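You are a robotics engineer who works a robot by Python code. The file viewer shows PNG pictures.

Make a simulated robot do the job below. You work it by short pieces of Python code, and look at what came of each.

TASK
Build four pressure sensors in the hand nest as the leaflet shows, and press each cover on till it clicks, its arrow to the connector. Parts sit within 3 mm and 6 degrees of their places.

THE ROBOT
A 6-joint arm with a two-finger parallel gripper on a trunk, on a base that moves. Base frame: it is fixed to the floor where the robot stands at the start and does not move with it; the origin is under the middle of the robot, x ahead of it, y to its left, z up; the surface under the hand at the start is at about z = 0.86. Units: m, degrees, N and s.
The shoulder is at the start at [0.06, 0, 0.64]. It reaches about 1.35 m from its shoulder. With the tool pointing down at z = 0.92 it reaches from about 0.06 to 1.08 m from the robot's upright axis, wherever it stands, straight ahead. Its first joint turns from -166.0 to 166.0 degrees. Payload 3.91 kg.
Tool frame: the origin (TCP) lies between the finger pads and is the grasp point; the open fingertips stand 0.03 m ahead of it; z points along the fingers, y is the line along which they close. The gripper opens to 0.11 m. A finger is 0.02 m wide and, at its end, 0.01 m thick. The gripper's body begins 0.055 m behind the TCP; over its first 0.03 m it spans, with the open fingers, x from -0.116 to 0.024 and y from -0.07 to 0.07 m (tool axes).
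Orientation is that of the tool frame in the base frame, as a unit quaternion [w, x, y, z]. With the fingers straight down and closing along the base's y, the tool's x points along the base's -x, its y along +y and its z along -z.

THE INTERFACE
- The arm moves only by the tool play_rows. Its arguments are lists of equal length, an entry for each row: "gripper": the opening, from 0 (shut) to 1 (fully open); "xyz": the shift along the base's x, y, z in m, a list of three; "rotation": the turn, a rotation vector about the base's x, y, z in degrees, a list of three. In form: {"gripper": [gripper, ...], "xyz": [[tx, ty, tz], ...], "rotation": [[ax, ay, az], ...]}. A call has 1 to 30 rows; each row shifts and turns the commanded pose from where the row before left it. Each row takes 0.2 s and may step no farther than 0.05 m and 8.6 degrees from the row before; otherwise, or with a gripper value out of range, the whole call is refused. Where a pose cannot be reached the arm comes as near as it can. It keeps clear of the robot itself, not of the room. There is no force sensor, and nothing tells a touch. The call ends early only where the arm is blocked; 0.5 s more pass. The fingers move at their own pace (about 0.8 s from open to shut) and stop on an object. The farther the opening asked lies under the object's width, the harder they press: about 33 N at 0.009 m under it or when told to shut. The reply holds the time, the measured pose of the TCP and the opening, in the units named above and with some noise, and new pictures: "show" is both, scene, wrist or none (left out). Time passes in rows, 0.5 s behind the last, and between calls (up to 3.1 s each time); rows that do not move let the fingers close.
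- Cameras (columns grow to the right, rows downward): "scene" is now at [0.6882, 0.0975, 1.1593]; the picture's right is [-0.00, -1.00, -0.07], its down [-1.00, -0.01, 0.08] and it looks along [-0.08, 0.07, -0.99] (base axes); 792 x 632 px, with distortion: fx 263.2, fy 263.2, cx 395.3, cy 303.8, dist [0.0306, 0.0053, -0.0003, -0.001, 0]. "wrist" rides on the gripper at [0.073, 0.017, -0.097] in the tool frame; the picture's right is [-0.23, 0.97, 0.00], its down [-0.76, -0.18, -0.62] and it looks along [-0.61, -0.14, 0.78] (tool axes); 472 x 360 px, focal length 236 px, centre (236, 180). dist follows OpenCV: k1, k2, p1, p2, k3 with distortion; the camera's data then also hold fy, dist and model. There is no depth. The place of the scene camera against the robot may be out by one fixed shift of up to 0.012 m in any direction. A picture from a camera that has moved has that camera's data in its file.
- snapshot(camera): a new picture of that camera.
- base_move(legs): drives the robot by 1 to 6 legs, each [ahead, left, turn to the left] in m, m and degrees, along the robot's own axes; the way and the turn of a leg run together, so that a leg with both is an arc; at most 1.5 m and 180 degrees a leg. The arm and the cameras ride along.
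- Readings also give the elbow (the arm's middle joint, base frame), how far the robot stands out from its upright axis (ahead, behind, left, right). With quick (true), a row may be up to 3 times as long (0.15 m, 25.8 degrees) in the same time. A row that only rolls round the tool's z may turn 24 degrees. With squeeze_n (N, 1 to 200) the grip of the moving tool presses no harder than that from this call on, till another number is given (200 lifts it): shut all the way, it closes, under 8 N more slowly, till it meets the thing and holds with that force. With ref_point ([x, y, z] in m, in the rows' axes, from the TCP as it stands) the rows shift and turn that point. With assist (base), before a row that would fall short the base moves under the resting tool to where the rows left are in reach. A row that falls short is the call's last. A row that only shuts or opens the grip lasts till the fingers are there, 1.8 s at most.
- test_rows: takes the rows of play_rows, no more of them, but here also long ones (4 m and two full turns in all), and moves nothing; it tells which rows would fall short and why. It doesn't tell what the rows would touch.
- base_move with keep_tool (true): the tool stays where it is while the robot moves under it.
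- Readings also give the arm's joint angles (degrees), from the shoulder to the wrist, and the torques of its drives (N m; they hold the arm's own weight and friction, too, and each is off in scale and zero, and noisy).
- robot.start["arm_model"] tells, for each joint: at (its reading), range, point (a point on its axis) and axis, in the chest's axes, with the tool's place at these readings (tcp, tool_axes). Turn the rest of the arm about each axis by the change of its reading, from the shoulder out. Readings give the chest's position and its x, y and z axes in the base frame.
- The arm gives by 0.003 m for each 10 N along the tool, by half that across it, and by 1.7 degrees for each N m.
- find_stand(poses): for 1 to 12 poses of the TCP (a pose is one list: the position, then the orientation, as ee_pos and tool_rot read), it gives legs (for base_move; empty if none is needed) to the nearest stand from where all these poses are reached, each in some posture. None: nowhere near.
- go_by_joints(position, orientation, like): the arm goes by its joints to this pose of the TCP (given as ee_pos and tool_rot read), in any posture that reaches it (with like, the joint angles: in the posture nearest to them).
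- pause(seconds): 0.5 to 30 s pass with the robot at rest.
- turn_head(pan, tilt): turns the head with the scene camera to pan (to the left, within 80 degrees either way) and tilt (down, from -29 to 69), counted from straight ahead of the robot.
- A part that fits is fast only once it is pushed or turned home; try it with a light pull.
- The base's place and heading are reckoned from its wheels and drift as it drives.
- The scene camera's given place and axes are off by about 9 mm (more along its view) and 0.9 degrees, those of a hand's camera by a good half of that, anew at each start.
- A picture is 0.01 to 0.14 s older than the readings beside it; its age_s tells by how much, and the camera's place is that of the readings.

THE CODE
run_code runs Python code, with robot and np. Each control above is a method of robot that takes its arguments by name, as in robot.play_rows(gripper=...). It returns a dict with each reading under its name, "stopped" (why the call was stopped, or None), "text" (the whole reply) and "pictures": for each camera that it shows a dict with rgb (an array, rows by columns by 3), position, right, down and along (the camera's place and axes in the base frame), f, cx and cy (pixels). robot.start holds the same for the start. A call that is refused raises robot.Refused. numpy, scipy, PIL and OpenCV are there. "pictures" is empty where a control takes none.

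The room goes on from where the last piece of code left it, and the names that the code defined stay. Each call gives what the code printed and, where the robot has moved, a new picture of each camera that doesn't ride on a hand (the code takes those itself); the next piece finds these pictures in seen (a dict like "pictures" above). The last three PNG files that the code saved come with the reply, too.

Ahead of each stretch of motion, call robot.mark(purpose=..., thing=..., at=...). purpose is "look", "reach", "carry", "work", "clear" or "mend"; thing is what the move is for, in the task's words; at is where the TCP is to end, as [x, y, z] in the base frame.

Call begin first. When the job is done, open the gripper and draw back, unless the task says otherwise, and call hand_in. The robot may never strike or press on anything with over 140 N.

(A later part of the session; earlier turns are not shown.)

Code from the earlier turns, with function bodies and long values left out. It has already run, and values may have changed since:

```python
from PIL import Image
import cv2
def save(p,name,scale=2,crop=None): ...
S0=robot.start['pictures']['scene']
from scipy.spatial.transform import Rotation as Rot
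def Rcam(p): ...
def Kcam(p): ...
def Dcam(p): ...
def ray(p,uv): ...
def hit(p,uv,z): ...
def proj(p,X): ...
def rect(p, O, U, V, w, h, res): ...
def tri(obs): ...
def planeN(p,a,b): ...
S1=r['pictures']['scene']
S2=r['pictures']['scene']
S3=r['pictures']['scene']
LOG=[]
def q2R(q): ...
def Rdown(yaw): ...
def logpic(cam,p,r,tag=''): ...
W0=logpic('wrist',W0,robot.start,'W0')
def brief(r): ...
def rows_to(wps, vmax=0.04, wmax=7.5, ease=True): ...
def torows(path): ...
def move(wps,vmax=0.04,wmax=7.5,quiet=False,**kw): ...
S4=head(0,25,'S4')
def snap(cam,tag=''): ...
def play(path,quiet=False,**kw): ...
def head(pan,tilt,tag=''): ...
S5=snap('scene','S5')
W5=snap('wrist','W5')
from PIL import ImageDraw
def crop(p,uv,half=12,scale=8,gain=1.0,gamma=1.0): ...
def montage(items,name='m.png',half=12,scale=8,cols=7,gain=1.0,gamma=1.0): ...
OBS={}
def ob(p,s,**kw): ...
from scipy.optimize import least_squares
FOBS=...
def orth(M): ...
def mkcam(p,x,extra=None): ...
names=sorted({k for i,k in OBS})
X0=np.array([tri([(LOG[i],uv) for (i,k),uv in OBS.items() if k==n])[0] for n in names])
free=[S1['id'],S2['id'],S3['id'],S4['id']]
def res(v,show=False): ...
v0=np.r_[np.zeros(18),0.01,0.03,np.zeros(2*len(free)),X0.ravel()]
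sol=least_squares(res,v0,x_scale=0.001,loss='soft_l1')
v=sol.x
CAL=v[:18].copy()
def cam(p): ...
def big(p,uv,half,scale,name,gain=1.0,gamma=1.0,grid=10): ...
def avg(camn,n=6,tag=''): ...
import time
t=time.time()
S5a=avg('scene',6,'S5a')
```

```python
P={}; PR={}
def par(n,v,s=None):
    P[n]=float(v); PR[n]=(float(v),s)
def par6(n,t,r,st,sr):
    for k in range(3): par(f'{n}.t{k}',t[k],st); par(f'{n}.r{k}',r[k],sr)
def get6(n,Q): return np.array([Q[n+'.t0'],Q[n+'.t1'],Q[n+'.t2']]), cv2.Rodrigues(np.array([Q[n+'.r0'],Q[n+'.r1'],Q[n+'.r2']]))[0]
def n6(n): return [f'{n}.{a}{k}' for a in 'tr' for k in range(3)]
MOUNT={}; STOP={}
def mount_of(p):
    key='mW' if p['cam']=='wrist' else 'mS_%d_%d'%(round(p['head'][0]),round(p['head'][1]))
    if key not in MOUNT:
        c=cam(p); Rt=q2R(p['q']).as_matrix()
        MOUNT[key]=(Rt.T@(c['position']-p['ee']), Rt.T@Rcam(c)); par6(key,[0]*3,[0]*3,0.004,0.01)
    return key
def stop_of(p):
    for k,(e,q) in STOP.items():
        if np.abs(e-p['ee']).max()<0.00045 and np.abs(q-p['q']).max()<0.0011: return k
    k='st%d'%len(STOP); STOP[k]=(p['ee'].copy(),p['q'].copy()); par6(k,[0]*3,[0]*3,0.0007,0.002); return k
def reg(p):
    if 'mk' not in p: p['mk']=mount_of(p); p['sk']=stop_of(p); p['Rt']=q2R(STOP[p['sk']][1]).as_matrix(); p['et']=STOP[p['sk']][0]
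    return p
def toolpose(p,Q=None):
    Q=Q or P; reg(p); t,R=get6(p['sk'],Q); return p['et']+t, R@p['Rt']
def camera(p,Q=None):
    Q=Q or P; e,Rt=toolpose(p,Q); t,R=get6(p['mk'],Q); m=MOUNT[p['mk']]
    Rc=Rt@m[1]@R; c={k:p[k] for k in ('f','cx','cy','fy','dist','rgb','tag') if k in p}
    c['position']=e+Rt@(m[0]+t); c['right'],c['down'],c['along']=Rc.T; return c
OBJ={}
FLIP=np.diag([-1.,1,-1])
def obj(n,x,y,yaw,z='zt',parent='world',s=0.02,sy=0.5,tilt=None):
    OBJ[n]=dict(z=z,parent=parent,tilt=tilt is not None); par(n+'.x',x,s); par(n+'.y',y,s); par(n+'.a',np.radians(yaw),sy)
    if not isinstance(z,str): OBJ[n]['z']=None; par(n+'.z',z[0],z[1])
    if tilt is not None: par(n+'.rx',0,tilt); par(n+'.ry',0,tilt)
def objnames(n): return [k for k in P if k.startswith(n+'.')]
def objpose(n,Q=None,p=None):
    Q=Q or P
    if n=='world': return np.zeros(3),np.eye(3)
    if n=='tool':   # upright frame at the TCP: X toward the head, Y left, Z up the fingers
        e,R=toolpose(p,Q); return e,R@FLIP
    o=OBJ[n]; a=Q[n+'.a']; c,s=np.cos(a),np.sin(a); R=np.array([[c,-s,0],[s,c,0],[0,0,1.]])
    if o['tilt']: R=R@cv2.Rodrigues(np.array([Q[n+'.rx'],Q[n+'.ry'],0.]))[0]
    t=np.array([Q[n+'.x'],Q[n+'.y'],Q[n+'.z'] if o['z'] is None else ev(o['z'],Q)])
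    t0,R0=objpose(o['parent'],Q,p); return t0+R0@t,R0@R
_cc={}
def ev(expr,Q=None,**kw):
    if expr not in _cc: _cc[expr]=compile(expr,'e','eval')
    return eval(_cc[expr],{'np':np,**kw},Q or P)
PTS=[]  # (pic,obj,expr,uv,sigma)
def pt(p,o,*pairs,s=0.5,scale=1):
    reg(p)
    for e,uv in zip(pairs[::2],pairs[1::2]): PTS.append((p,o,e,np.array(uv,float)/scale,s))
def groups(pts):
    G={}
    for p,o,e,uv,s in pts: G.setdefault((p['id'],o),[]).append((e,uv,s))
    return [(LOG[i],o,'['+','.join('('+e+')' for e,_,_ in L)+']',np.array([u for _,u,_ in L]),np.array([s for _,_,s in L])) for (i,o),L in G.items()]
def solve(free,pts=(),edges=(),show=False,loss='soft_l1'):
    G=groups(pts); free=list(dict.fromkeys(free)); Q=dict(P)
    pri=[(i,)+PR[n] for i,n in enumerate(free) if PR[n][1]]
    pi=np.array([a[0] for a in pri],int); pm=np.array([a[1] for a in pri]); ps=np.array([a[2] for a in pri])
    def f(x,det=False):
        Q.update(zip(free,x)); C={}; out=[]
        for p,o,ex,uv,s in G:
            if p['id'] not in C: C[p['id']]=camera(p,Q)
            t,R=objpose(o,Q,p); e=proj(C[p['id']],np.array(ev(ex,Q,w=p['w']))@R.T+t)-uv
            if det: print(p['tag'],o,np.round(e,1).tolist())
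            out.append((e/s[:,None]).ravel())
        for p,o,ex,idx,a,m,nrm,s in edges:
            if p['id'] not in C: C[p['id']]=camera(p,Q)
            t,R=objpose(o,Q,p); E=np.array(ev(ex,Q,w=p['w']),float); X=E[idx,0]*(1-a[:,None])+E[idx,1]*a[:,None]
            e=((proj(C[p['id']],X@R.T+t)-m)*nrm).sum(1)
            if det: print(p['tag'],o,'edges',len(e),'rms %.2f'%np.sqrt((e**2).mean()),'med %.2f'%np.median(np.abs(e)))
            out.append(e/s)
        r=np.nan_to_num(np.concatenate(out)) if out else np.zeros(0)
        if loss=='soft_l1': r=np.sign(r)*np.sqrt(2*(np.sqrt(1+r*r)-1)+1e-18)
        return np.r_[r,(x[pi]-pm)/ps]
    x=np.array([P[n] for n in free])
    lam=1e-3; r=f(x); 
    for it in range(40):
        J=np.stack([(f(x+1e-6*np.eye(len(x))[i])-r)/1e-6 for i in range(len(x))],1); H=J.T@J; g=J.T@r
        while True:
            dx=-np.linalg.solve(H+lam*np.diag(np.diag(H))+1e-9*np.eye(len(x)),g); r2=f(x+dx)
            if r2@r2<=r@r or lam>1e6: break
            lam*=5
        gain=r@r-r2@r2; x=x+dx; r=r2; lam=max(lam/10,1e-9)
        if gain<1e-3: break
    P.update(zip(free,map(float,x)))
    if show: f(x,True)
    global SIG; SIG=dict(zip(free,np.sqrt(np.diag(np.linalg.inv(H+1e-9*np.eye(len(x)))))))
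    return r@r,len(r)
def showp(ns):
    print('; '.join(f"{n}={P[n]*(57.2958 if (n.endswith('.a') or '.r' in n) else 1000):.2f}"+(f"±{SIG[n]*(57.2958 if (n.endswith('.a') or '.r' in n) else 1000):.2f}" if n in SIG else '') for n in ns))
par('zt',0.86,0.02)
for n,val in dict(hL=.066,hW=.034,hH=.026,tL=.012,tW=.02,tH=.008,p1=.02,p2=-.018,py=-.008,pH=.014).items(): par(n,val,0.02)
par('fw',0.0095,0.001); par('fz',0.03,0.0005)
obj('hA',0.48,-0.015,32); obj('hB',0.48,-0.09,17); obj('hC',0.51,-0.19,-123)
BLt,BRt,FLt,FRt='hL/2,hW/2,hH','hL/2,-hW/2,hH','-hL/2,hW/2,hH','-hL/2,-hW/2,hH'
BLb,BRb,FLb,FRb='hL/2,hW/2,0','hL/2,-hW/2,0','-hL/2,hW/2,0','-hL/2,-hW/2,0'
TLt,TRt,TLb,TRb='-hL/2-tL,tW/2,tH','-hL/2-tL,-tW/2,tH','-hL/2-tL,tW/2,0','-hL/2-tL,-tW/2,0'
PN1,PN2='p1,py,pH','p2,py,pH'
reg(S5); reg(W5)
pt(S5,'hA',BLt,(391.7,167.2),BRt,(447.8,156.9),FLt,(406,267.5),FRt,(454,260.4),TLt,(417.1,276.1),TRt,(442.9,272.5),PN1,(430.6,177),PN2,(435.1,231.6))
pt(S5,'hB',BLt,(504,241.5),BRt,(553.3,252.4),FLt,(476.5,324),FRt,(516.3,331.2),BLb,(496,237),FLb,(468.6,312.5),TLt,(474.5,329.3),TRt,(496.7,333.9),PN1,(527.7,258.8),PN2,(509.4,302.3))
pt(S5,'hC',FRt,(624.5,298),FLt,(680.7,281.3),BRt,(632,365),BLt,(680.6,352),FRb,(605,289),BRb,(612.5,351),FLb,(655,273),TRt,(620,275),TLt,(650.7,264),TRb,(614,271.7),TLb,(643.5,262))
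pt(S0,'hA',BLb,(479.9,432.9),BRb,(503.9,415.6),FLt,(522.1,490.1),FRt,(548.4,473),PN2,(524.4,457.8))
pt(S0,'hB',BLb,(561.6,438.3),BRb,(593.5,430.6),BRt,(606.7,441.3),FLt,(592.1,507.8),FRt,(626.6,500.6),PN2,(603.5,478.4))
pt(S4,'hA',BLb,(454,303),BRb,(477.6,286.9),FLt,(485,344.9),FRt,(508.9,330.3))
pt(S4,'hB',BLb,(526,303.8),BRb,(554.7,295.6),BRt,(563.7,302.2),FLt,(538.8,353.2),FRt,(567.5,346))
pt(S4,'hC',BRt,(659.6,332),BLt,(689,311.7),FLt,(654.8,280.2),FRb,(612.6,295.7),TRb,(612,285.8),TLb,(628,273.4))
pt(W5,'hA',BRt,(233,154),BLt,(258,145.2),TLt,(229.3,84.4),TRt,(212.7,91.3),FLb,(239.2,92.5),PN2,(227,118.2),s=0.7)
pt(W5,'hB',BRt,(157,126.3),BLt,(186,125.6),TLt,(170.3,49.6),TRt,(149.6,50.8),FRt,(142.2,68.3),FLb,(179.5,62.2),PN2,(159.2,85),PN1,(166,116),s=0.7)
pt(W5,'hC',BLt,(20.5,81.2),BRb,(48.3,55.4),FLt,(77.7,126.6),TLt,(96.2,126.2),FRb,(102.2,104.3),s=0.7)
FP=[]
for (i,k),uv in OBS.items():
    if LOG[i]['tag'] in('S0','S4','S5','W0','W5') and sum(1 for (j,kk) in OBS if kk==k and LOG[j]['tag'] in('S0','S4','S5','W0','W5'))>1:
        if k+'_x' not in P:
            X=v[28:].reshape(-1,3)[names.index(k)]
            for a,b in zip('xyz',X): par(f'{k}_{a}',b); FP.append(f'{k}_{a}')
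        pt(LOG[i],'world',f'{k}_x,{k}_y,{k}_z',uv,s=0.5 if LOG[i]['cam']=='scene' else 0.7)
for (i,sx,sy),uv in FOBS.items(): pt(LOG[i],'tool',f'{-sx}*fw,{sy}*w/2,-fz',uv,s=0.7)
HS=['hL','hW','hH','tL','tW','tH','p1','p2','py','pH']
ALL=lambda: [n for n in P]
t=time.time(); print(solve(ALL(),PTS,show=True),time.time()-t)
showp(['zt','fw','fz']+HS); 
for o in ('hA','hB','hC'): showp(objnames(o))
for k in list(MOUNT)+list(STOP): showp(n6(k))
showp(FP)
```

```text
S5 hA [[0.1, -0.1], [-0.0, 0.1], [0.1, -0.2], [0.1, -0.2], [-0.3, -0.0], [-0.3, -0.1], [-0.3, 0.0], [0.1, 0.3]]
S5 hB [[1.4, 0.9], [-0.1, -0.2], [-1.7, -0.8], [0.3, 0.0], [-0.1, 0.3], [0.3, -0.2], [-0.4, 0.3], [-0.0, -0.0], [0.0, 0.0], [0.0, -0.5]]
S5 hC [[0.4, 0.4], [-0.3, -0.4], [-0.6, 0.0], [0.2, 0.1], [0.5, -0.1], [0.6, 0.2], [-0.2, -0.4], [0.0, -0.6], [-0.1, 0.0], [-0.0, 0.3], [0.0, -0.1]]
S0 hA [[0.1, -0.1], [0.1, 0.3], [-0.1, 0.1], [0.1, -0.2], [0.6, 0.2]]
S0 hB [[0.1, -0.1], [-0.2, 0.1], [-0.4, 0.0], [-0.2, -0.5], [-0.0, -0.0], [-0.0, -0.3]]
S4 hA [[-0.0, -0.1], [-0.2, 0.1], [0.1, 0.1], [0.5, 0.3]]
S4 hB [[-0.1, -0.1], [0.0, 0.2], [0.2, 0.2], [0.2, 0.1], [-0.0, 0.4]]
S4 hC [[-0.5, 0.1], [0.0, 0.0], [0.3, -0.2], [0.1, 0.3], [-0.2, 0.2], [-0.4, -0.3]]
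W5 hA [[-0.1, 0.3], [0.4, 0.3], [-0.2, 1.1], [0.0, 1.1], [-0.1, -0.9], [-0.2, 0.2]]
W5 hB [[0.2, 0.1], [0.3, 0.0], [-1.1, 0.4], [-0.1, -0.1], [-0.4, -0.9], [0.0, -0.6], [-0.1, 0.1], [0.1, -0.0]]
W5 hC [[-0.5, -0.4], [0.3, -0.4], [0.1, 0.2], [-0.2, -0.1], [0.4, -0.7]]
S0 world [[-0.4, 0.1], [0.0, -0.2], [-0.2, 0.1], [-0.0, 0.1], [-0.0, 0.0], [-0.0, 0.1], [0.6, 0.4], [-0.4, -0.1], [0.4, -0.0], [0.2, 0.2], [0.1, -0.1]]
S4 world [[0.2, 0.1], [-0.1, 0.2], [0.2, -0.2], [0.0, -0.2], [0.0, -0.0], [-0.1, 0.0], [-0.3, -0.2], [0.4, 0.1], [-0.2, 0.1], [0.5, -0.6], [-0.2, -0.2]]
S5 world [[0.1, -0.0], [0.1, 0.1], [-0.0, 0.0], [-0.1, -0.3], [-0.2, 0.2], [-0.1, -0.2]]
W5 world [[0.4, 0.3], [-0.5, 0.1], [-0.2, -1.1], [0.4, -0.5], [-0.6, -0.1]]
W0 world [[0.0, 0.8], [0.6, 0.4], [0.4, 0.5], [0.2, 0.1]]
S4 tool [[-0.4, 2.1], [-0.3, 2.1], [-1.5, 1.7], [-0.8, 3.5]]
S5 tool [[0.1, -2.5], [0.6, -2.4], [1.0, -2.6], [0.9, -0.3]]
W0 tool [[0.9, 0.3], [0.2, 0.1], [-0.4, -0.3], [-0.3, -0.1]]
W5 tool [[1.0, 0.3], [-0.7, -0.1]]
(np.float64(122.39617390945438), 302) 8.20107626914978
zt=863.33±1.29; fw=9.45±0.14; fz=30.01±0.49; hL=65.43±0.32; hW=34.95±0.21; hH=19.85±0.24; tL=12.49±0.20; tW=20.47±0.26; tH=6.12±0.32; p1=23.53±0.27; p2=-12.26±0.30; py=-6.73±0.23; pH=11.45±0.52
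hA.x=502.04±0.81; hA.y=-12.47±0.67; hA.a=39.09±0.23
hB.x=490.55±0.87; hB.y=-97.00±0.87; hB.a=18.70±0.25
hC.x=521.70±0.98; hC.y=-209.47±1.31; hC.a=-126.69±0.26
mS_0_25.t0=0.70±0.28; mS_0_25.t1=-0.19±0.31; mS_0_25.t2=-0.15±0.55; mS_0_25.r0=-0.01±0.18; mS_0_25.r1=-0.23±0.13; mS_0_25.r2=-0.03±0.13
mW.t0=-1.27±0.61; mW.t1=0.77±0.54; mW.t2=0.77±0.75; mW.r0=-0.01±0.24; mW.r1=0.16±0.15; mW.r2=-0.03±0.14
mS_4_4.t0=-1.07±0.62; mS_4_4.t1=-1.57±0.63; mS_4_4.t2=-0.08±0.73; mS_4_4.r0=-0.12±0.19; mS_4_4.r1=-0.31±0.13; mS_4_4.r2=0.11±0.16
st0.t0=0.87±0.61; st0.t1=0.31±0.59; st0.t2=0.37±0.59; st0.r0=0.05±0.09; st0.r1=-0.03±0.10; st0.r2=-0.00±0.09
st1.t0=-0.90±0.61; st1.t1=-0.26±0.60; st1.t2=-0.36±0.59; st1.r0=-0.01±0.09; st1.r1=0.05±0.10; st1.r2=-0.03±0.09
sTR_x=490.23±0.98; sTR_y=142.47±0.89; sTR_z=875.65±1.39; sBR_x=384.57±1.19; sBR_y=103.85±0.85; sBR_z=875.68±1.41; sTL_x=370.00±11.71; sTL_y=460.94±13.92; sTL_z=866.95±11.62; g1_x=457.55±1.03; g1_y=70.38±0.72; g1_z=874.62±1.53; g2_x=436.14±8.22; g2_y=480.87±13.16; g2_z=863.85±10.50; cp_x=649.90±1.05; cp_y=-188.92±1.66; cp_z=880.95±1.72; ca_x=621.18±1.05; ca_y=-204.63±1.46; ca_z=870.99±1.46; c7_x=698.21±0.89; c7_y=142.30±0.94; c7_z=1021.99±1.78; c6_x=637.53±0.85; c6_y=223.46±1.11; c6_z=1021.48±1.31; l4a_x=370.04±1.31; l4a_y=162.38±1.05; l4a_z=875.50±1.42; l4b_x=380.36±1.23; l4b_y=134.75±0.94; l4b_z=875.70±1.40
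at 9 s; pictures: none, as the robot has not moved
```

```python
def own_mount(p,key):
    reg(p); MOUNT[key]=MOUNT[p['mk']]; par6(key,[0]*3,[0]*3,0.004,0.015); p['mk']=key
own_mount(S4,'mS4')
print(solve(ALL(),PTS))
showp(['zt','fw','fz']+HS)
for o in ('hA','hB','hC'): showp(objnames(o))
for k in list(MOUNT)+list(STOP): showp(n6(k))
big(S5a,(110,170),110,6,'a.png',gain=1.0,gamma=0.7)
big(W5,(410,95),65,10,'b.png',gain=1.0,gamma=0.7)
big(S0,(335,510),75,9,'c.png',gain=1.0,gamma=0.7)
```

```text
(np.float64(76.75211784496855), 308)
zt=862.98±1.30; fw=9.34±0.11; fz=30.00±0.49; hL=65.56±0.32; hW=35.04±0.21; hH=19.89±0.24; tL=12.54±0.20; tW=20.55±0.26; tH=6.07±0.32; p1=23.59±0.27; p2=-12.32±0.30; py=-6.76±0.23; pH=11.39±0.52
hA.x=502.10±0.80; hA.y=-12.59±0.67; hA.a=39.19±0.22
hB.x=490.70±0.86; hB.y=-97.35±0.87; hB.a=18.77±0.23
hC.x=522.11±0.96; hC.y=-210.20±1.30; hC.a=-126.63±0.25
mS_0_25.t0=-0.01±0.31; mS_0_25.t1=-0.07±0.32; mS_0_25.t2=-0.03±0.55; mS_0_25.r0=0.01±0.20; mS_0_25.r1=-0.09±0.14; mS_0_25.r2=-0.07±0.11
mW.t0=-1.20±0.59; mW.t1=1.13±0.47; mW.t2=1.16±0.74; mW.r0=-0.15±0.23; mW.r1=0.07±0.13; mW.r2=-0.12±0.14
mS_4_4.t0=0.21±0.64; mS_4_4.t1=-1.08±0.65; mS_4_4.t2=-0.28±0.73; mS_4_4.r0=-0.09±0.19; mS_4_4.r1=-0.20±0.14; mS_4_4.r2=0.00±0.16
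mS4.t0=1.56±0.28; mS4.t1=0.36±0.39; mS4.t2=-0.24±0.55; mS4.r0=-0.03±0.19; mS4.r1=-0.06±0.16; mS4.r2=-0.05±0.12
st0.t0=0.23±0.63; st0.t1=0.10±0.60; st0.t2=0.48±0.60; st0.r0=0.04±0.10; st0.r1=0.01±0.11; st0.r2=-0.00±0.10
st1.t0=-0.26±0.63; st1.t1=-0.05±0.60; st1.t2=-0.47±0.60; st1.r0=0.04±0.09; st1.r1=-0.01±0.11; st1.r2=-0.01±0.10
at 9 s; pictures: a.png, b.png, c.png
```

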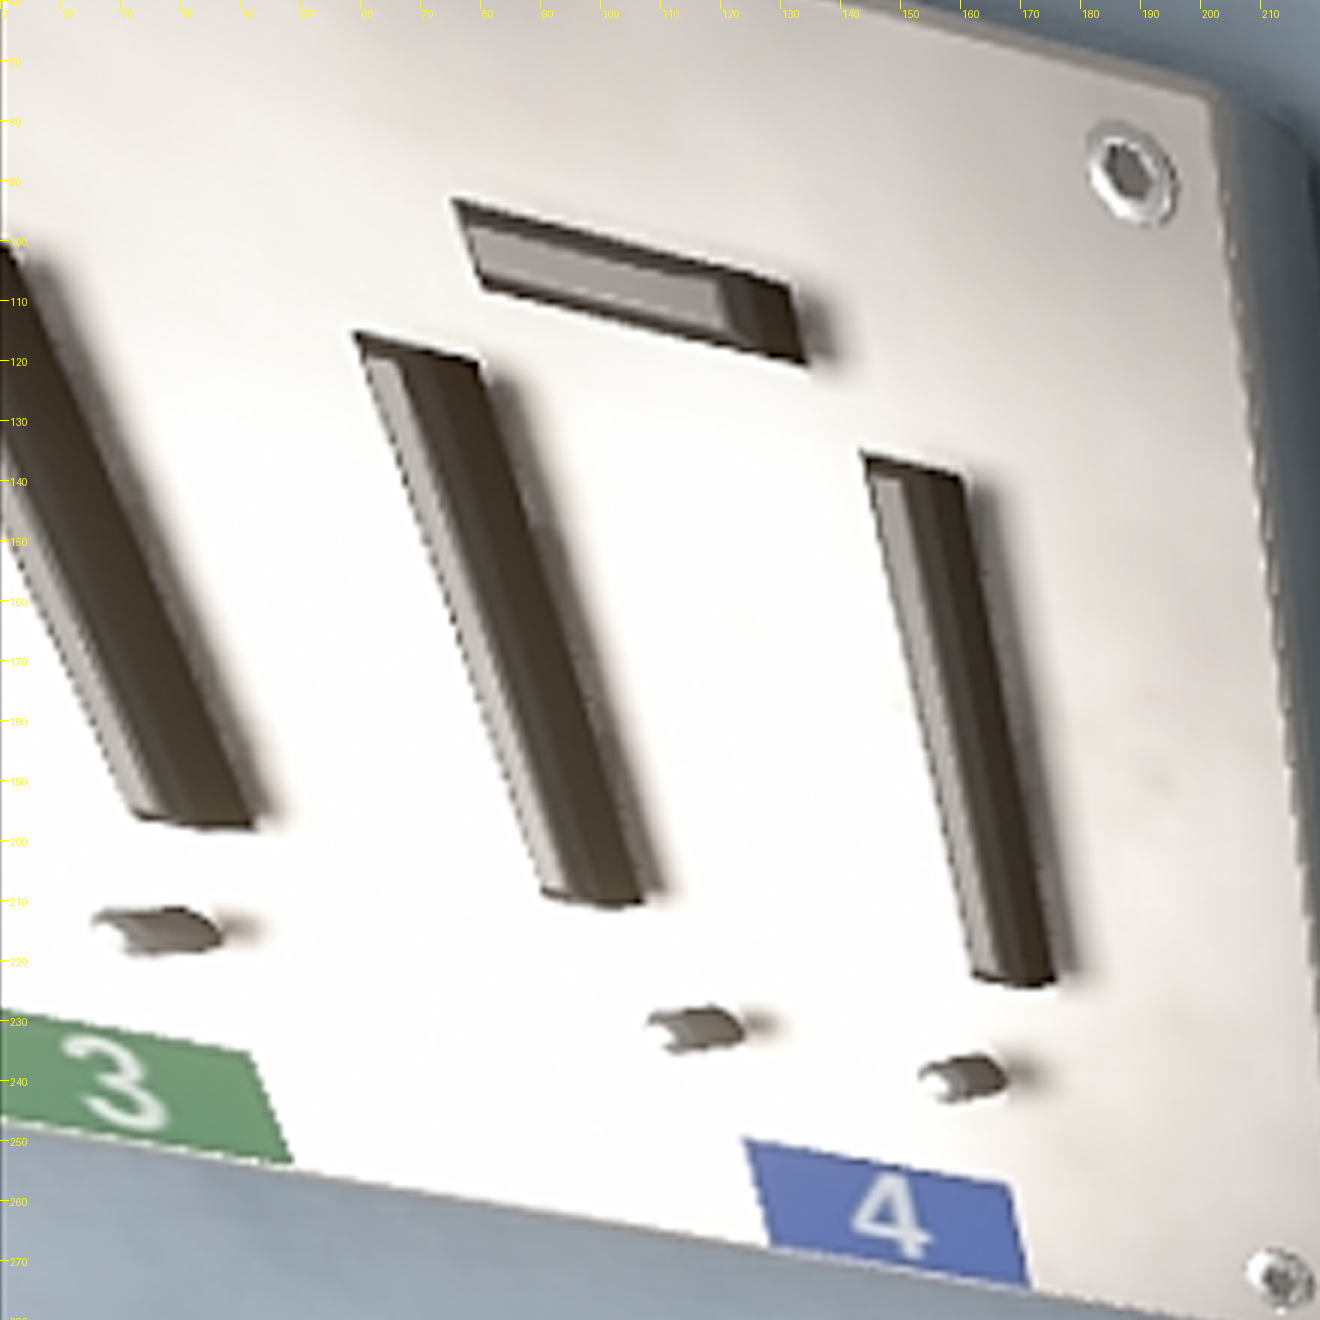

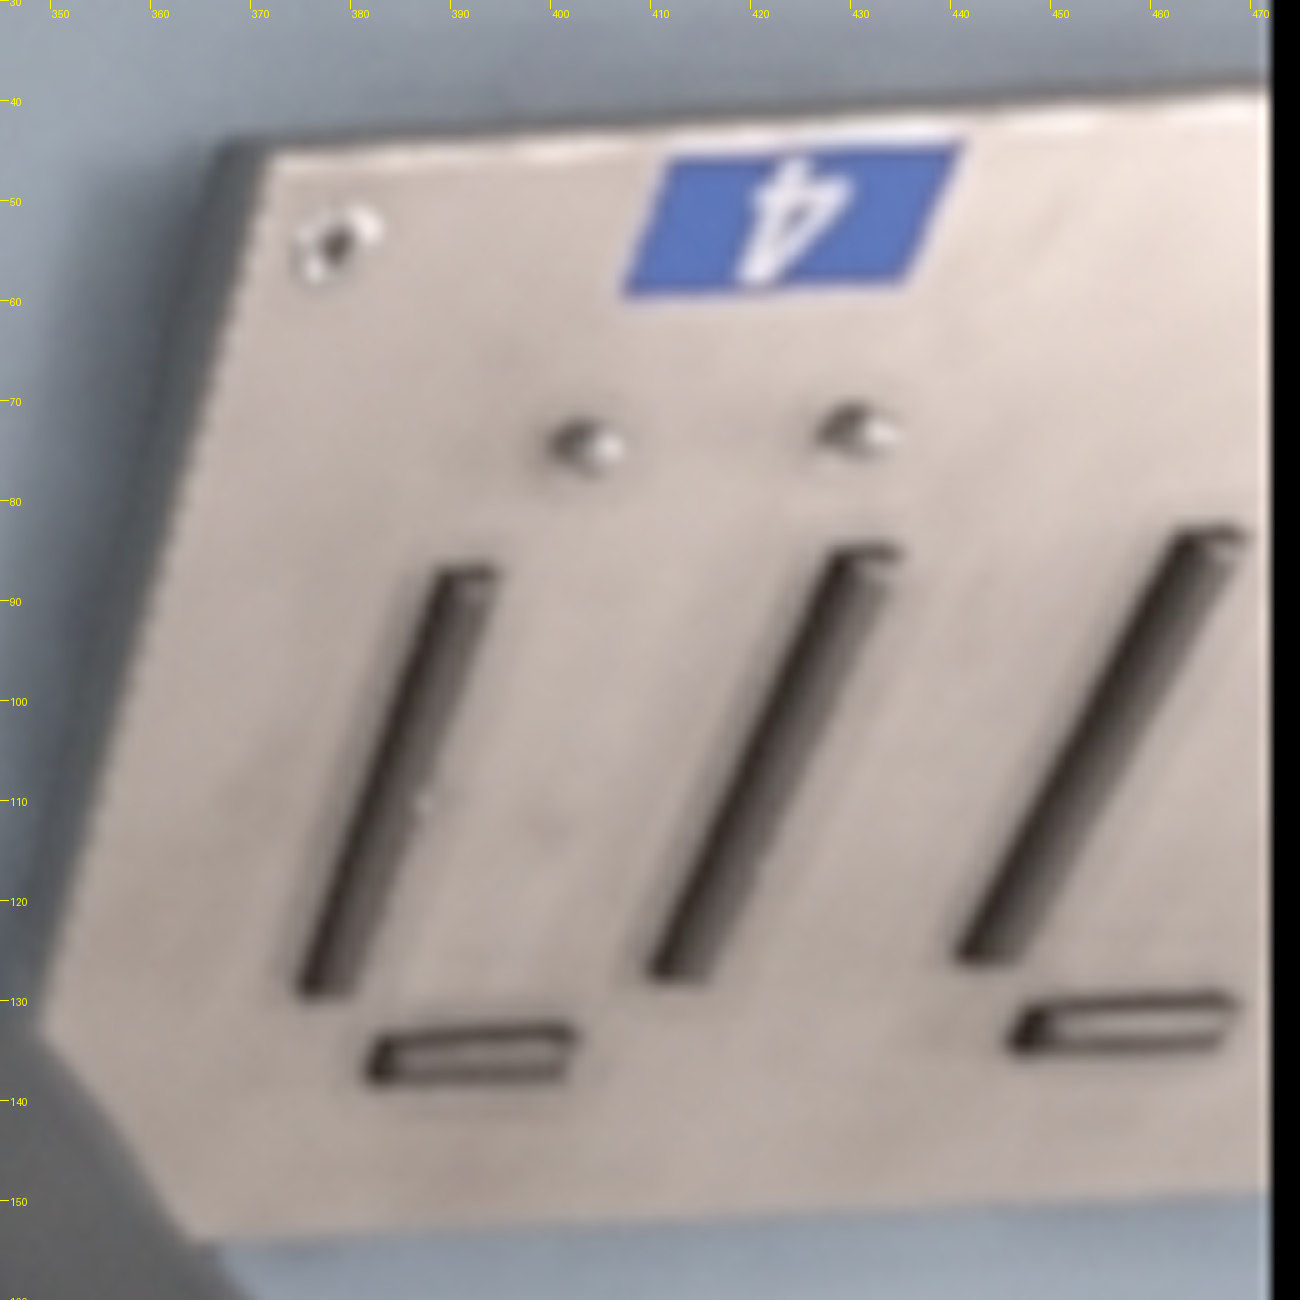

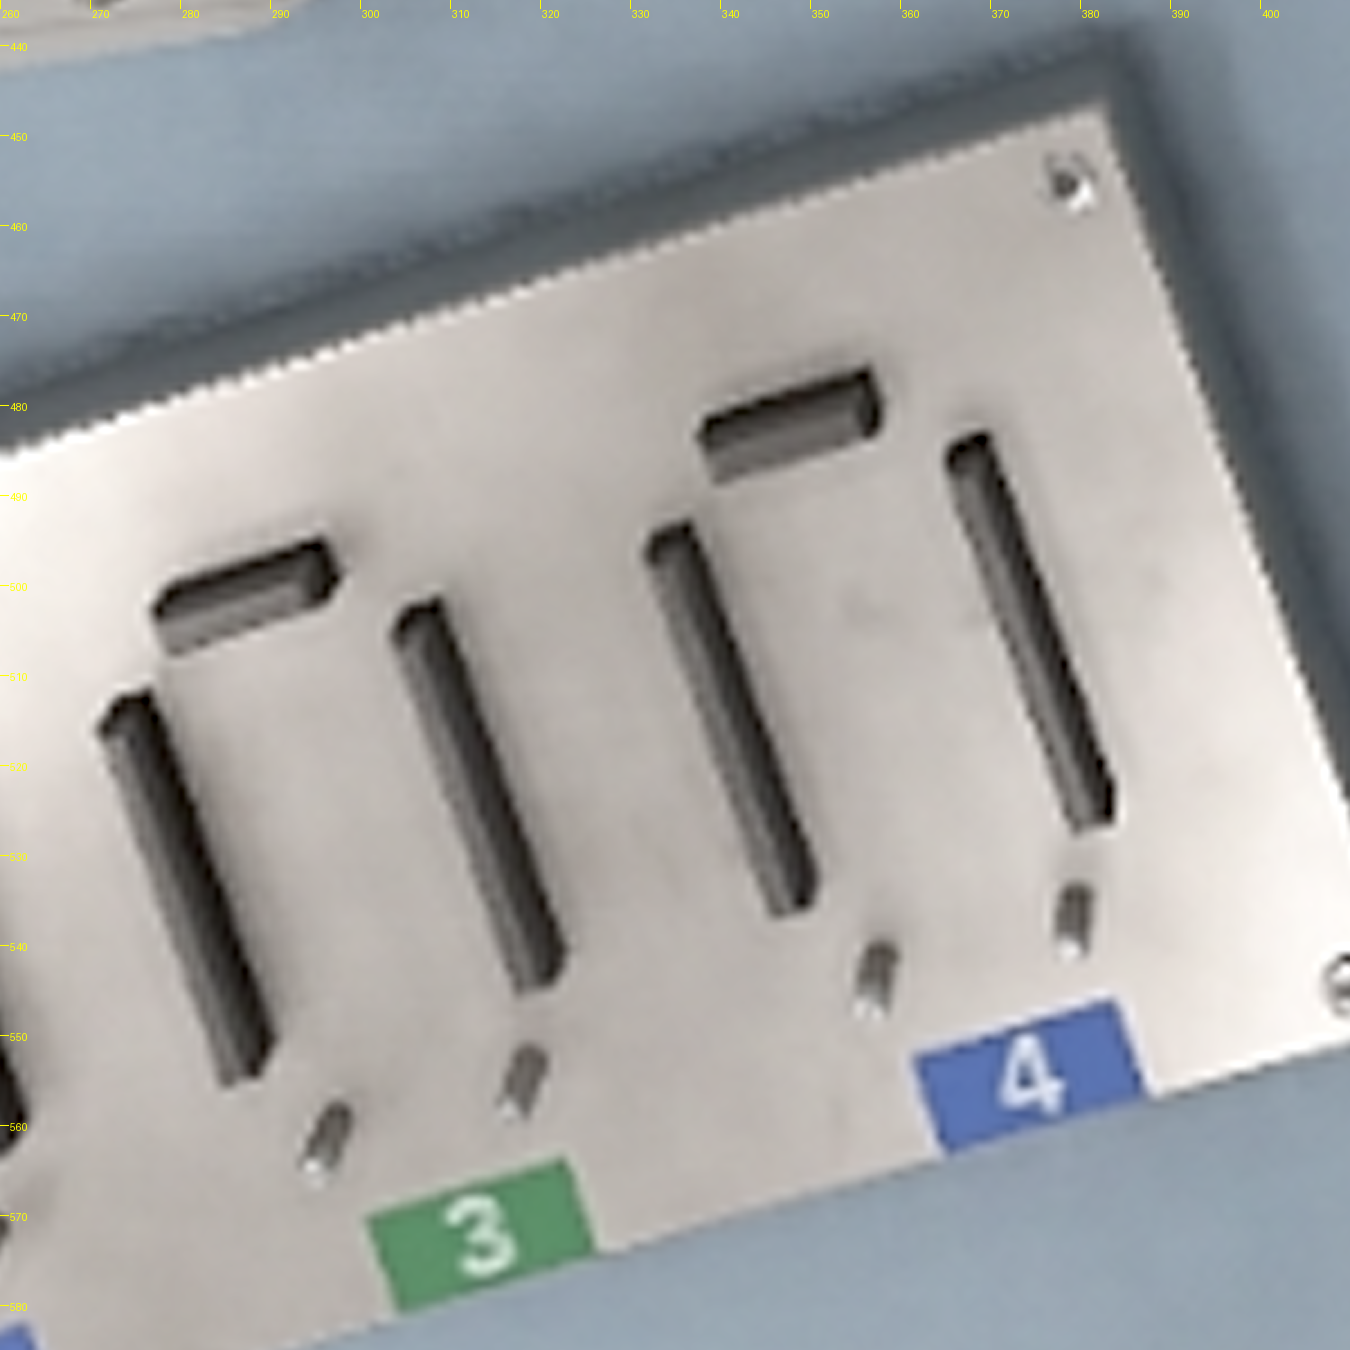

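```python
for n,val in dict(nT=.012,pit=.072,ri=.0185,ro=.0235,r1=.026,r2=-.026,rh=.006,rH=.008,rc=.0015,bi=.034,bo=.039,bw=.011,qX=-.036,qY=.0135,qH=.009,la=-.049,lb=-.063,lw=.0145,sX1=.057,sX2=-.056,sY=.166).items(): par(n,val,0.01)
obj('nest',0.378,0.28,20.3,z='zt+nT')
def Yk(k): return f'({2.5-k})*pit'
def lab(k): y=Yk(k); return [f'la,{y}+lw,0',f'la,{y}-lw,0',f'lb,{y}-lw,0',f'lb,{y}+lw,0']  # left-back, right-back, right-front, left-front
y4,y3=Yk(4),Yk(3)
pt(S5,'nest',f'r1,{y4}-ro,0',(160.5,139.2),f'r2,{y4}-ro,0',(176,223.5),f'r1,{y4}-ri,rh',(143.3,135.2),f'r2,{y4}-ri,rh',(162,222.5),f'r1-rc,{y4}-ro+rc,rH',(150,139.8),
 f'r1,{y4}+ri,0',(79.7,120.5),f'r2,{y4}+ri,0',(107.5,210.3),f'r1,{y4}+ro,rh',(58.8,115.2),f'r2,{y4}+ro,rh',(90.3,208.8),f'r1-rc,{y4}+ri+rc,rH',(66.5,120),
 f'r2,{y3}-ro,0',(42.5,197.8),f'r2,{y3}-ri,rh',(22.3,195.8),
 f'bo,{y4}+bw,rh',(75.3,93.2),f'bi,{y4}+bw,rh',(80.3,107.8),f'bo,{y4}-bw,0',(131.7,107.5),f'bi,{y4}-bw,0',(134.5,121),f'bo-rc,{y4}-bw+rc,rH',(119,106.5),f'bi+rc,{y4}-bw+rc,rH',(121,115.5),
 f'qX,{y4}+qY,qH',(110.7,232),f'qX,{y4}+qY,0',(120.5,231),f'qX,{y4}-qY,qH',(156,240.2),f'qX,{y4}-qY,0',(164.3,239.3),f'qX,{y3}-qY,qH',(19,215.5),f'qX,{y3}-qY,0',(33,214.7),
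 lab(4)[0],(123.7,249.5),lab(4)[1],(168.3,257.2),lab(4)[2],(171.8,274.5),lab(4)[3],(128.3,267.7),lab(3)[1],(41.5,235.2),lab(3)[2],(49,254))
pt(S0,'nest',lab(4)[0],(361.3,552.2),lab(4)[1],(383.8,546),lab(4)[2],(387.4,556.8),lab(4)[3],(365,563.3),lab(3)[0],(300.5,570.2),lab(3)[1],(322.8,563.4),lab(3)[2],(326.3,574),lab(3)[3],(304.2,580.8),
 f'r1,{y4}-ro,0',(369.7,482.6),f'r1,{y4}+ri,0',(336.6,492.5),f'r1,{y3}-ro,0',(308.8,501),f'r1,{y3}+ri,0',(276.5,511.2),f'bo,{y4}-bw,0',(356.7,475.6),f'bo,{y3}-bw,0',(296,494.6),
 f'qX,{y4}-qY,qH',(379.1,539.8),f'qX,{y4}+qY,qH',(356.7,546.7),f'qX,{y3}-qY,qH',(317.2,557.8),f'qX,{y3}+qY,qH',(294.9,564.8))
pt(W5,'nest',lab(4)[1],(407,60),lab(4)[0],(435.3,58.3),lab(4)[3],(441.8,44),lab(4)[2],(411.8,45.6),f'qX,{y4}-qY,qH',(405.7,74.8),f'qX,{y4}+qY,qH',(433.2,73.2),s=0.7)
SCR={'sTR':'sX1,-sY,0.0005','sBR':'sX2,-sY,0.0005','sTL':'sX1,sY,0.0005','sBL':'sX2,sY,0.0005'}
PTS[:]=[a for a in PTS if not (a[1]=='world' and a[2][:3] in list(SCR)+['l4a','l4b'])]
for n in list(P):
    if n[:3] in list(SCR)+['l4a','l4b'] and n[3:4]=='_': del P[n]; FP.remove(n)
for (i,k),uv in OBS.items():
    if k in SCR and LOG[i]['tag'] in('S0','S4','S5','W5'): pt(LOG[i],'nest',SCR[k],uv)
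NS=['nT','pit','ri','ro','r1','r2','rh','rH','rc','bi','bo','bw','qX','qY','qH','la','lb','lw','sX1','sX2','sY']
par('r1',0.026,0.0001)
t=time.time(); print(solve(ALL(),PTS),time.time()-t)
solve(['nest.x'],[a for a in PTS if a[1]=='nest'],show=True); SIG={}
showp(['zt','fw','fz']+HS); showp(NS)
for o in ('hA','hB','hC','nest'): showp(objnames(o))
for k in list(MOUNT)+list(STOP): showp(n6(k))
```

```text
(np.float64(104.74816424922963), 426) 9.956315279006958
S5 nest [[-0.1, 0.1], [-0.0, 0.0], [0.1, 0.3], [-0.3, 0.2], [-0.1, -0.2], [0.2, -0.2], [-0.3, 0.1], [-0.0, 0.1], [-0.2, 0.2], [-0.6, -0.2], [-0.0, -0.1], [-0.2, -0.1], [0.4, -0.2], [0.1, -0.0], [-0.3, 0.0], [0.1, 0.2], [0.3, 0.3], [0.4, -0.4], [-0.1, 0.3], [-0.7, -0.1], [0.5, 0.4], [-0.3, -0.3], [0.3, -0.0], [-0.6, 0.0], [0.3, 0.0], [-0.0, 0.1], [-0.3, -0.1], [0.4, -0.4], [0.2, -0.1], [0.3, 0.1], [-0.0, -0.1], [0.0, 0.1]]
S0 nest [[-0.2, -0.0], [0.0, -0.3], [0.2, -0.2], [-0.2, -0.4], [0.2, -0.3], [0.0, -0.1], [0.2, -0.0], [0.1, -0.2], [0.1, 0.0], [0.3, 0.1], [0.2, 0.1], [0.5, -0.0], [-0.3, -0.2], [-0.0, -0.6], [-0.2, 0.5], [-0.1, -0.0], [-0.4, 0.6], [0.1, 0.1], [-0.2, 0.1], [-0.1, 0.0], [-0.5, 0.5], [0.1, 0.4]]
W5 nest [[-0.3, -0.2], [0.4, -0.2], [0.3, -0.9], [0.3, -0.7], [-0.3, 0.4], [-0.3, 0.5], [0.2, 0.8]]
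S4 nest [[0.5, 0.1], [-0.0, 0.2], [0.1, -0.3]]
zt=862.76; fw=9.36; fz=30.00; hL=65.60; hW=35.03; hH=19.86; tL=12.54; tW=20.51; tH=6.09; p1=23.61; p2=-12.30; py=-6.77; pH=11.35
nT=12.67; pit=79.16; ri=18.46; ro=24.10; r1=26.00; r2=-24.64; rh=4.59; rH=5.95; rc=1.35; bi=32.45; bo=39.02; bw=11.58; qX=-37.51; qY=14.07; qH=6.24; la=-51.00; lb=-64.51; lw=14.59; sX1=54.99; sX2=-57.31; sY=164.13
hA.x=501.77; hA.y=-12.37; hA.a=39.16
hB.x=490.34; hB.y=-97.12; hB.a=18.80
hC.x=521.66; hC.y=-209.87; hC.a=-126.60
nest.x=382.05; nest.y=277.67; nest.a=20.03
mS_0_25.t0=-0.12; mS_0_25.t1=-0.21; mS_0_25.t2=0.07; mS_0_25.r0=-0.08; mS_0_25.r1=-0.17; mS_0_25.r2=-0.06
mW.t0=-1.30; mW.t1=0.88; mW.t2=0.87; mW.r0=-0.06; mW.r1=0.12; mW.r2=-0.07
mS_4_4.t0=0.34; mS_4_4.t1=-1.39; mS_4_4.t2=-0.16; mS_4_4.r0=-0.12; mS_4_4.r1=-0.30; mS_4_4.r2=0.01
mS4.t0=1.43; mS4.t1=0.19; mS4.t2=-0.14; mS4.r0=-0.12; mS4.r1=-0.15; mS4.r2=-0.06
st0.t0=0.22; st0.t1=0.29; st0.t2=0.45; st0.r0=0.07; st0.r1=0.04; st0.r2=0.00
st1.t0=-0.24; st1.t1=-0.20; st1.t2=-0.41; st1.r0=0.06; st1.r1=-0.01; st1.r2=-0.00
at 9 s; pictures: none, as the robot has not moved
```

```python
c7=np.array([P['c7_x'],P['c7_y'],P['c7_z']]); c6=np.array([P['c6_x'],P['c6_y'],P['c6_z']])
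BLc,BRc=hit(camera(S0),[[290,437],[582,232]],P['zt']); print(BLc,BRc)
LU=(BRc-BLc); LW=np.linalg.norm(LU); LU/=LW
LV=(c7+c6)/2-BLc; LV-=LU*(LV@LU); LV/=np.linalg.norm(LV); LN=np.cross(LU,LV)
def onleaf(c,uv):
    d=ray(c,[uv])[0]; o=c['position']; X=o+d*((BLc-o)@LN)/(d@LN); return X,(X-BLc)@LU,(X-BLc)@LV
print(LU,LV,LN,LW,np.degrees(np.arccos(LV[2])))
print(onleaf(cam(S2),(366.5,377))); print(onleaf(cam(S3),(449.5,183)))
LH=0.295
def boxpts(x,y,z,st=0.008):
    g=[np.linspace(a,b,max(2,int((b-a)/st)+2)) for a,b in (x,y,z)]
    X=np.stack(np.meshgrid(*g,indexing='ij'),-1).reshape(-1,3)
    lo=np.array([x[0],y[0],z[0]]);hi=np.array([x[1],y[1],z[1]])
    return X[((np.abs(X-lo)<1e-9)|(np.abs(X-hi)<1e-9)).any(1)]
HANDB=np.vstack([boxpts((-0.03,0.03),(-0.075,0.075),(-0.2,-0.055)),boxpts((-0.145,-0.03),(-0.085,0.085),(-0.2,-0.03)),boxpts((0.03,0.1),(-0.015,0.05),(-0.14,-0.08)),boxpts((-0.05,0.05),(-0.05,0.05),(-0.30,-0.2))])
def handpts(g):
    w=g*0.11/2
    return np.vstack([HANDB,boxpts((-0.01,0.01),(w,w+0.015),(-0.055,0.03)),boxpts((-0.01,0.01),(-w-0.015,-w),(-0.055,0.03))])
def leafdist(X):
    d=X-BLc; a=d@LU; b=d@LV; c=d@LN
    return np.sqrt(np.maximum(0,np.maximum(-a,a-LW))**2+np.maximum(0,np.maximum(-b,b-LH))**2+c**2)
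def clearance(path):
    return min(leafdist(R.apply(handpts(g))+p).min() for p,R,g in path)
def go(wps,vmax=0.04,wmax=7.5,minclear=0.015,**kw):
    path=rows_to(wps,vmax,wmax); c=clearance(path); print('rows',len(path),'leaflet clearance %.3f'%c)
    assert c>minclear
    return play(path,**kw)
def opos(n): return objpose(n)[0]
def oyaw(n): return np.degrees(P[n+'.a'])
def G(w): return w/0.11
h=opos('hA'); tgt=[h[0],h[1],P['zt']+0.0085+0.03]
robot.mark(purpose="reach",thing="housing",at=tgt)
r=go([([h[0],h[1],P['zt']+0.035+0.03],Rdown(oyaw('hA')),G(0.052))],vmax=0.035)
S6=snap('scene','S6'); W6=snap('wrist','W6')
save(S6,'s.png',2); save(W6,'w.png',3)
for p in (S6,W6):
    Rt=q2R(p['q']).as_matrix()
    print(p['tag'],p['head'],np.round((np.array(p['position'])-p['ee'])@Rt*1000,2),np.round(Rot.from_matrix(Rt.T@orth(Rcam(p))).as_euler('zyx',degrees=True),2))
```

```text
[0.49898904 0.25644784 0.86276315] [ 0.75054447 -0.08002338  0.86276315]
[ 0.59878365 -0.80091082  0.        ] [0.39263339 0.29354386 0.87159108] [-0.69806673 -0.52189449  0.4902336 ] 0.4201107191052324 29.355936522365546
(array([0.62287865, 0.33851136, 1.12653886]), np.float64(0.008457510081098463), np.float64(0.30263699627617463))
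(array([0.86636566, 0.01461241, 1.12843408]), np.float64(0.41366772898504567), np.float64(0.30481143910580705))
rows 5 leaflet clearance 0.056
t 10.8 ee [0.502, -0.0117, 0.9282] err mm [0.2 0.7 0.4] rot err [ 0.11  0.04 -0.01] w 0.0523 stopped None
  j [1.5, -14.4, 0.0, 118.7, 0.1, 75.6, -40.6] tq [-1.39, -8.12, -0.62, -16.65, 0.16, -0.2, -0.03]
S6 (0.0, 25.1) [-58.37   0.75 -16.06] [-8.992e+01  2.506e+01  5.000e-02]
W6 (0.0, 25.1) [ 73.02  17.01 -96.42] [106.72 -37.34  10.34]
at 11 s; pictures: scene, s.png, w.png
```

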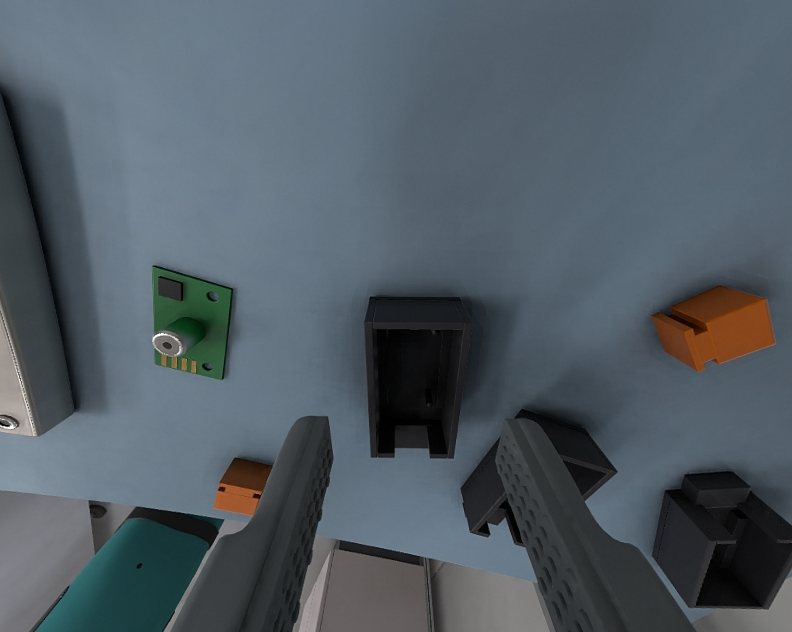

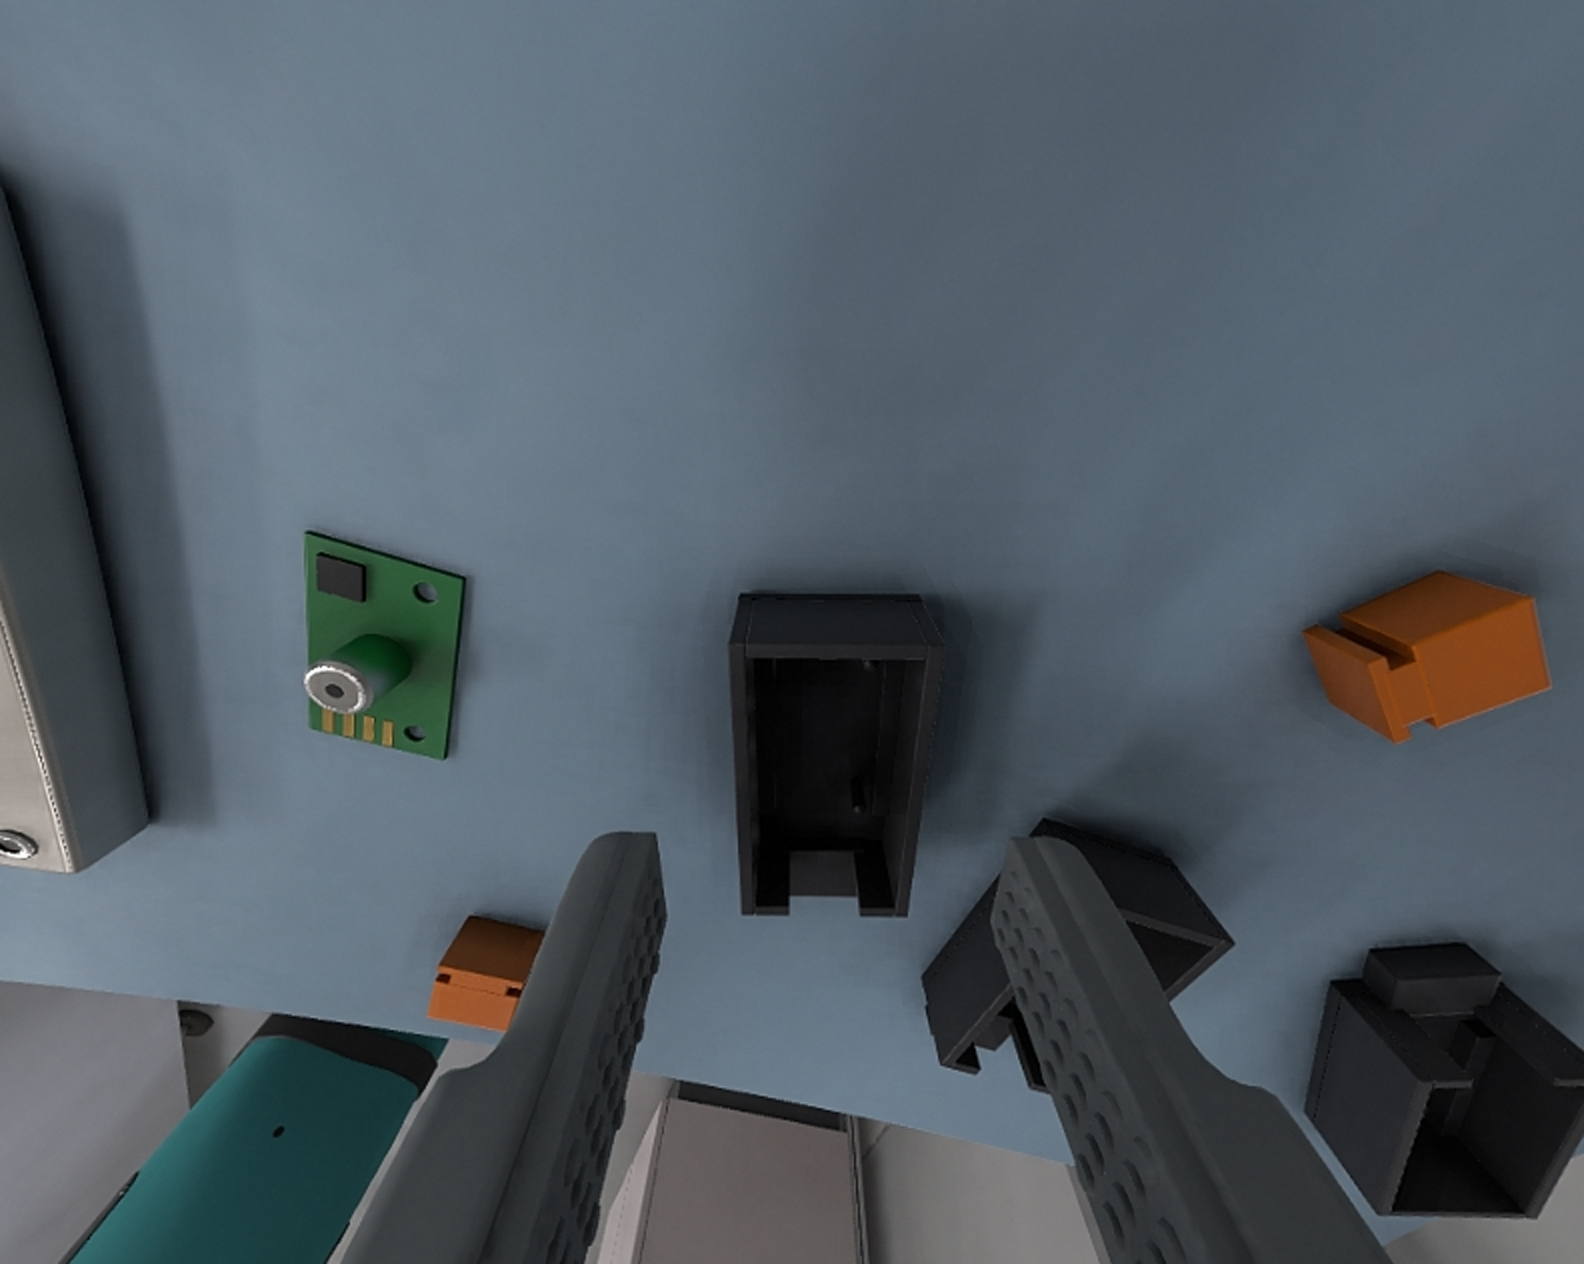

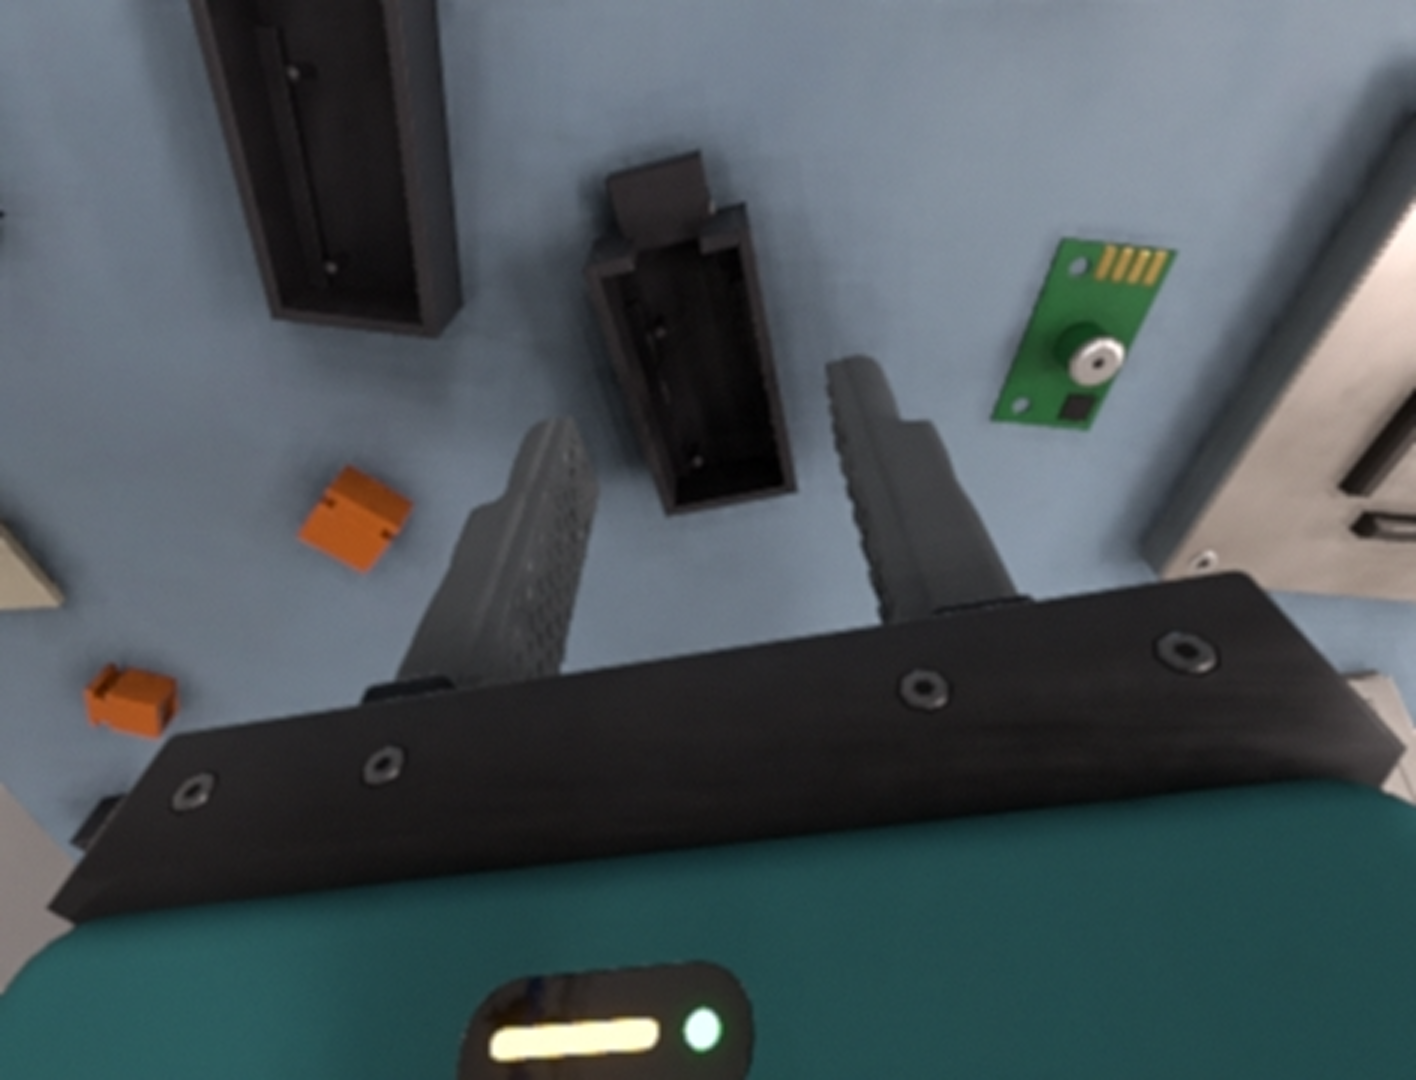

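```python
LH=0.305
S6a=avg('scene',4,'S6a')
big(S6a,(418,378),100,7,'a.png',gain=3.5,gamma=0.8)
big(S6a,(195,325),70,9,'b.png',gain=1.2,gamma=0.8)
big(S6a,(714,330),70,9,'c.png',gain=1.3,gamma=0.9)
```

```text
at 11 s; pictures: a.png, b.png, c.png
```

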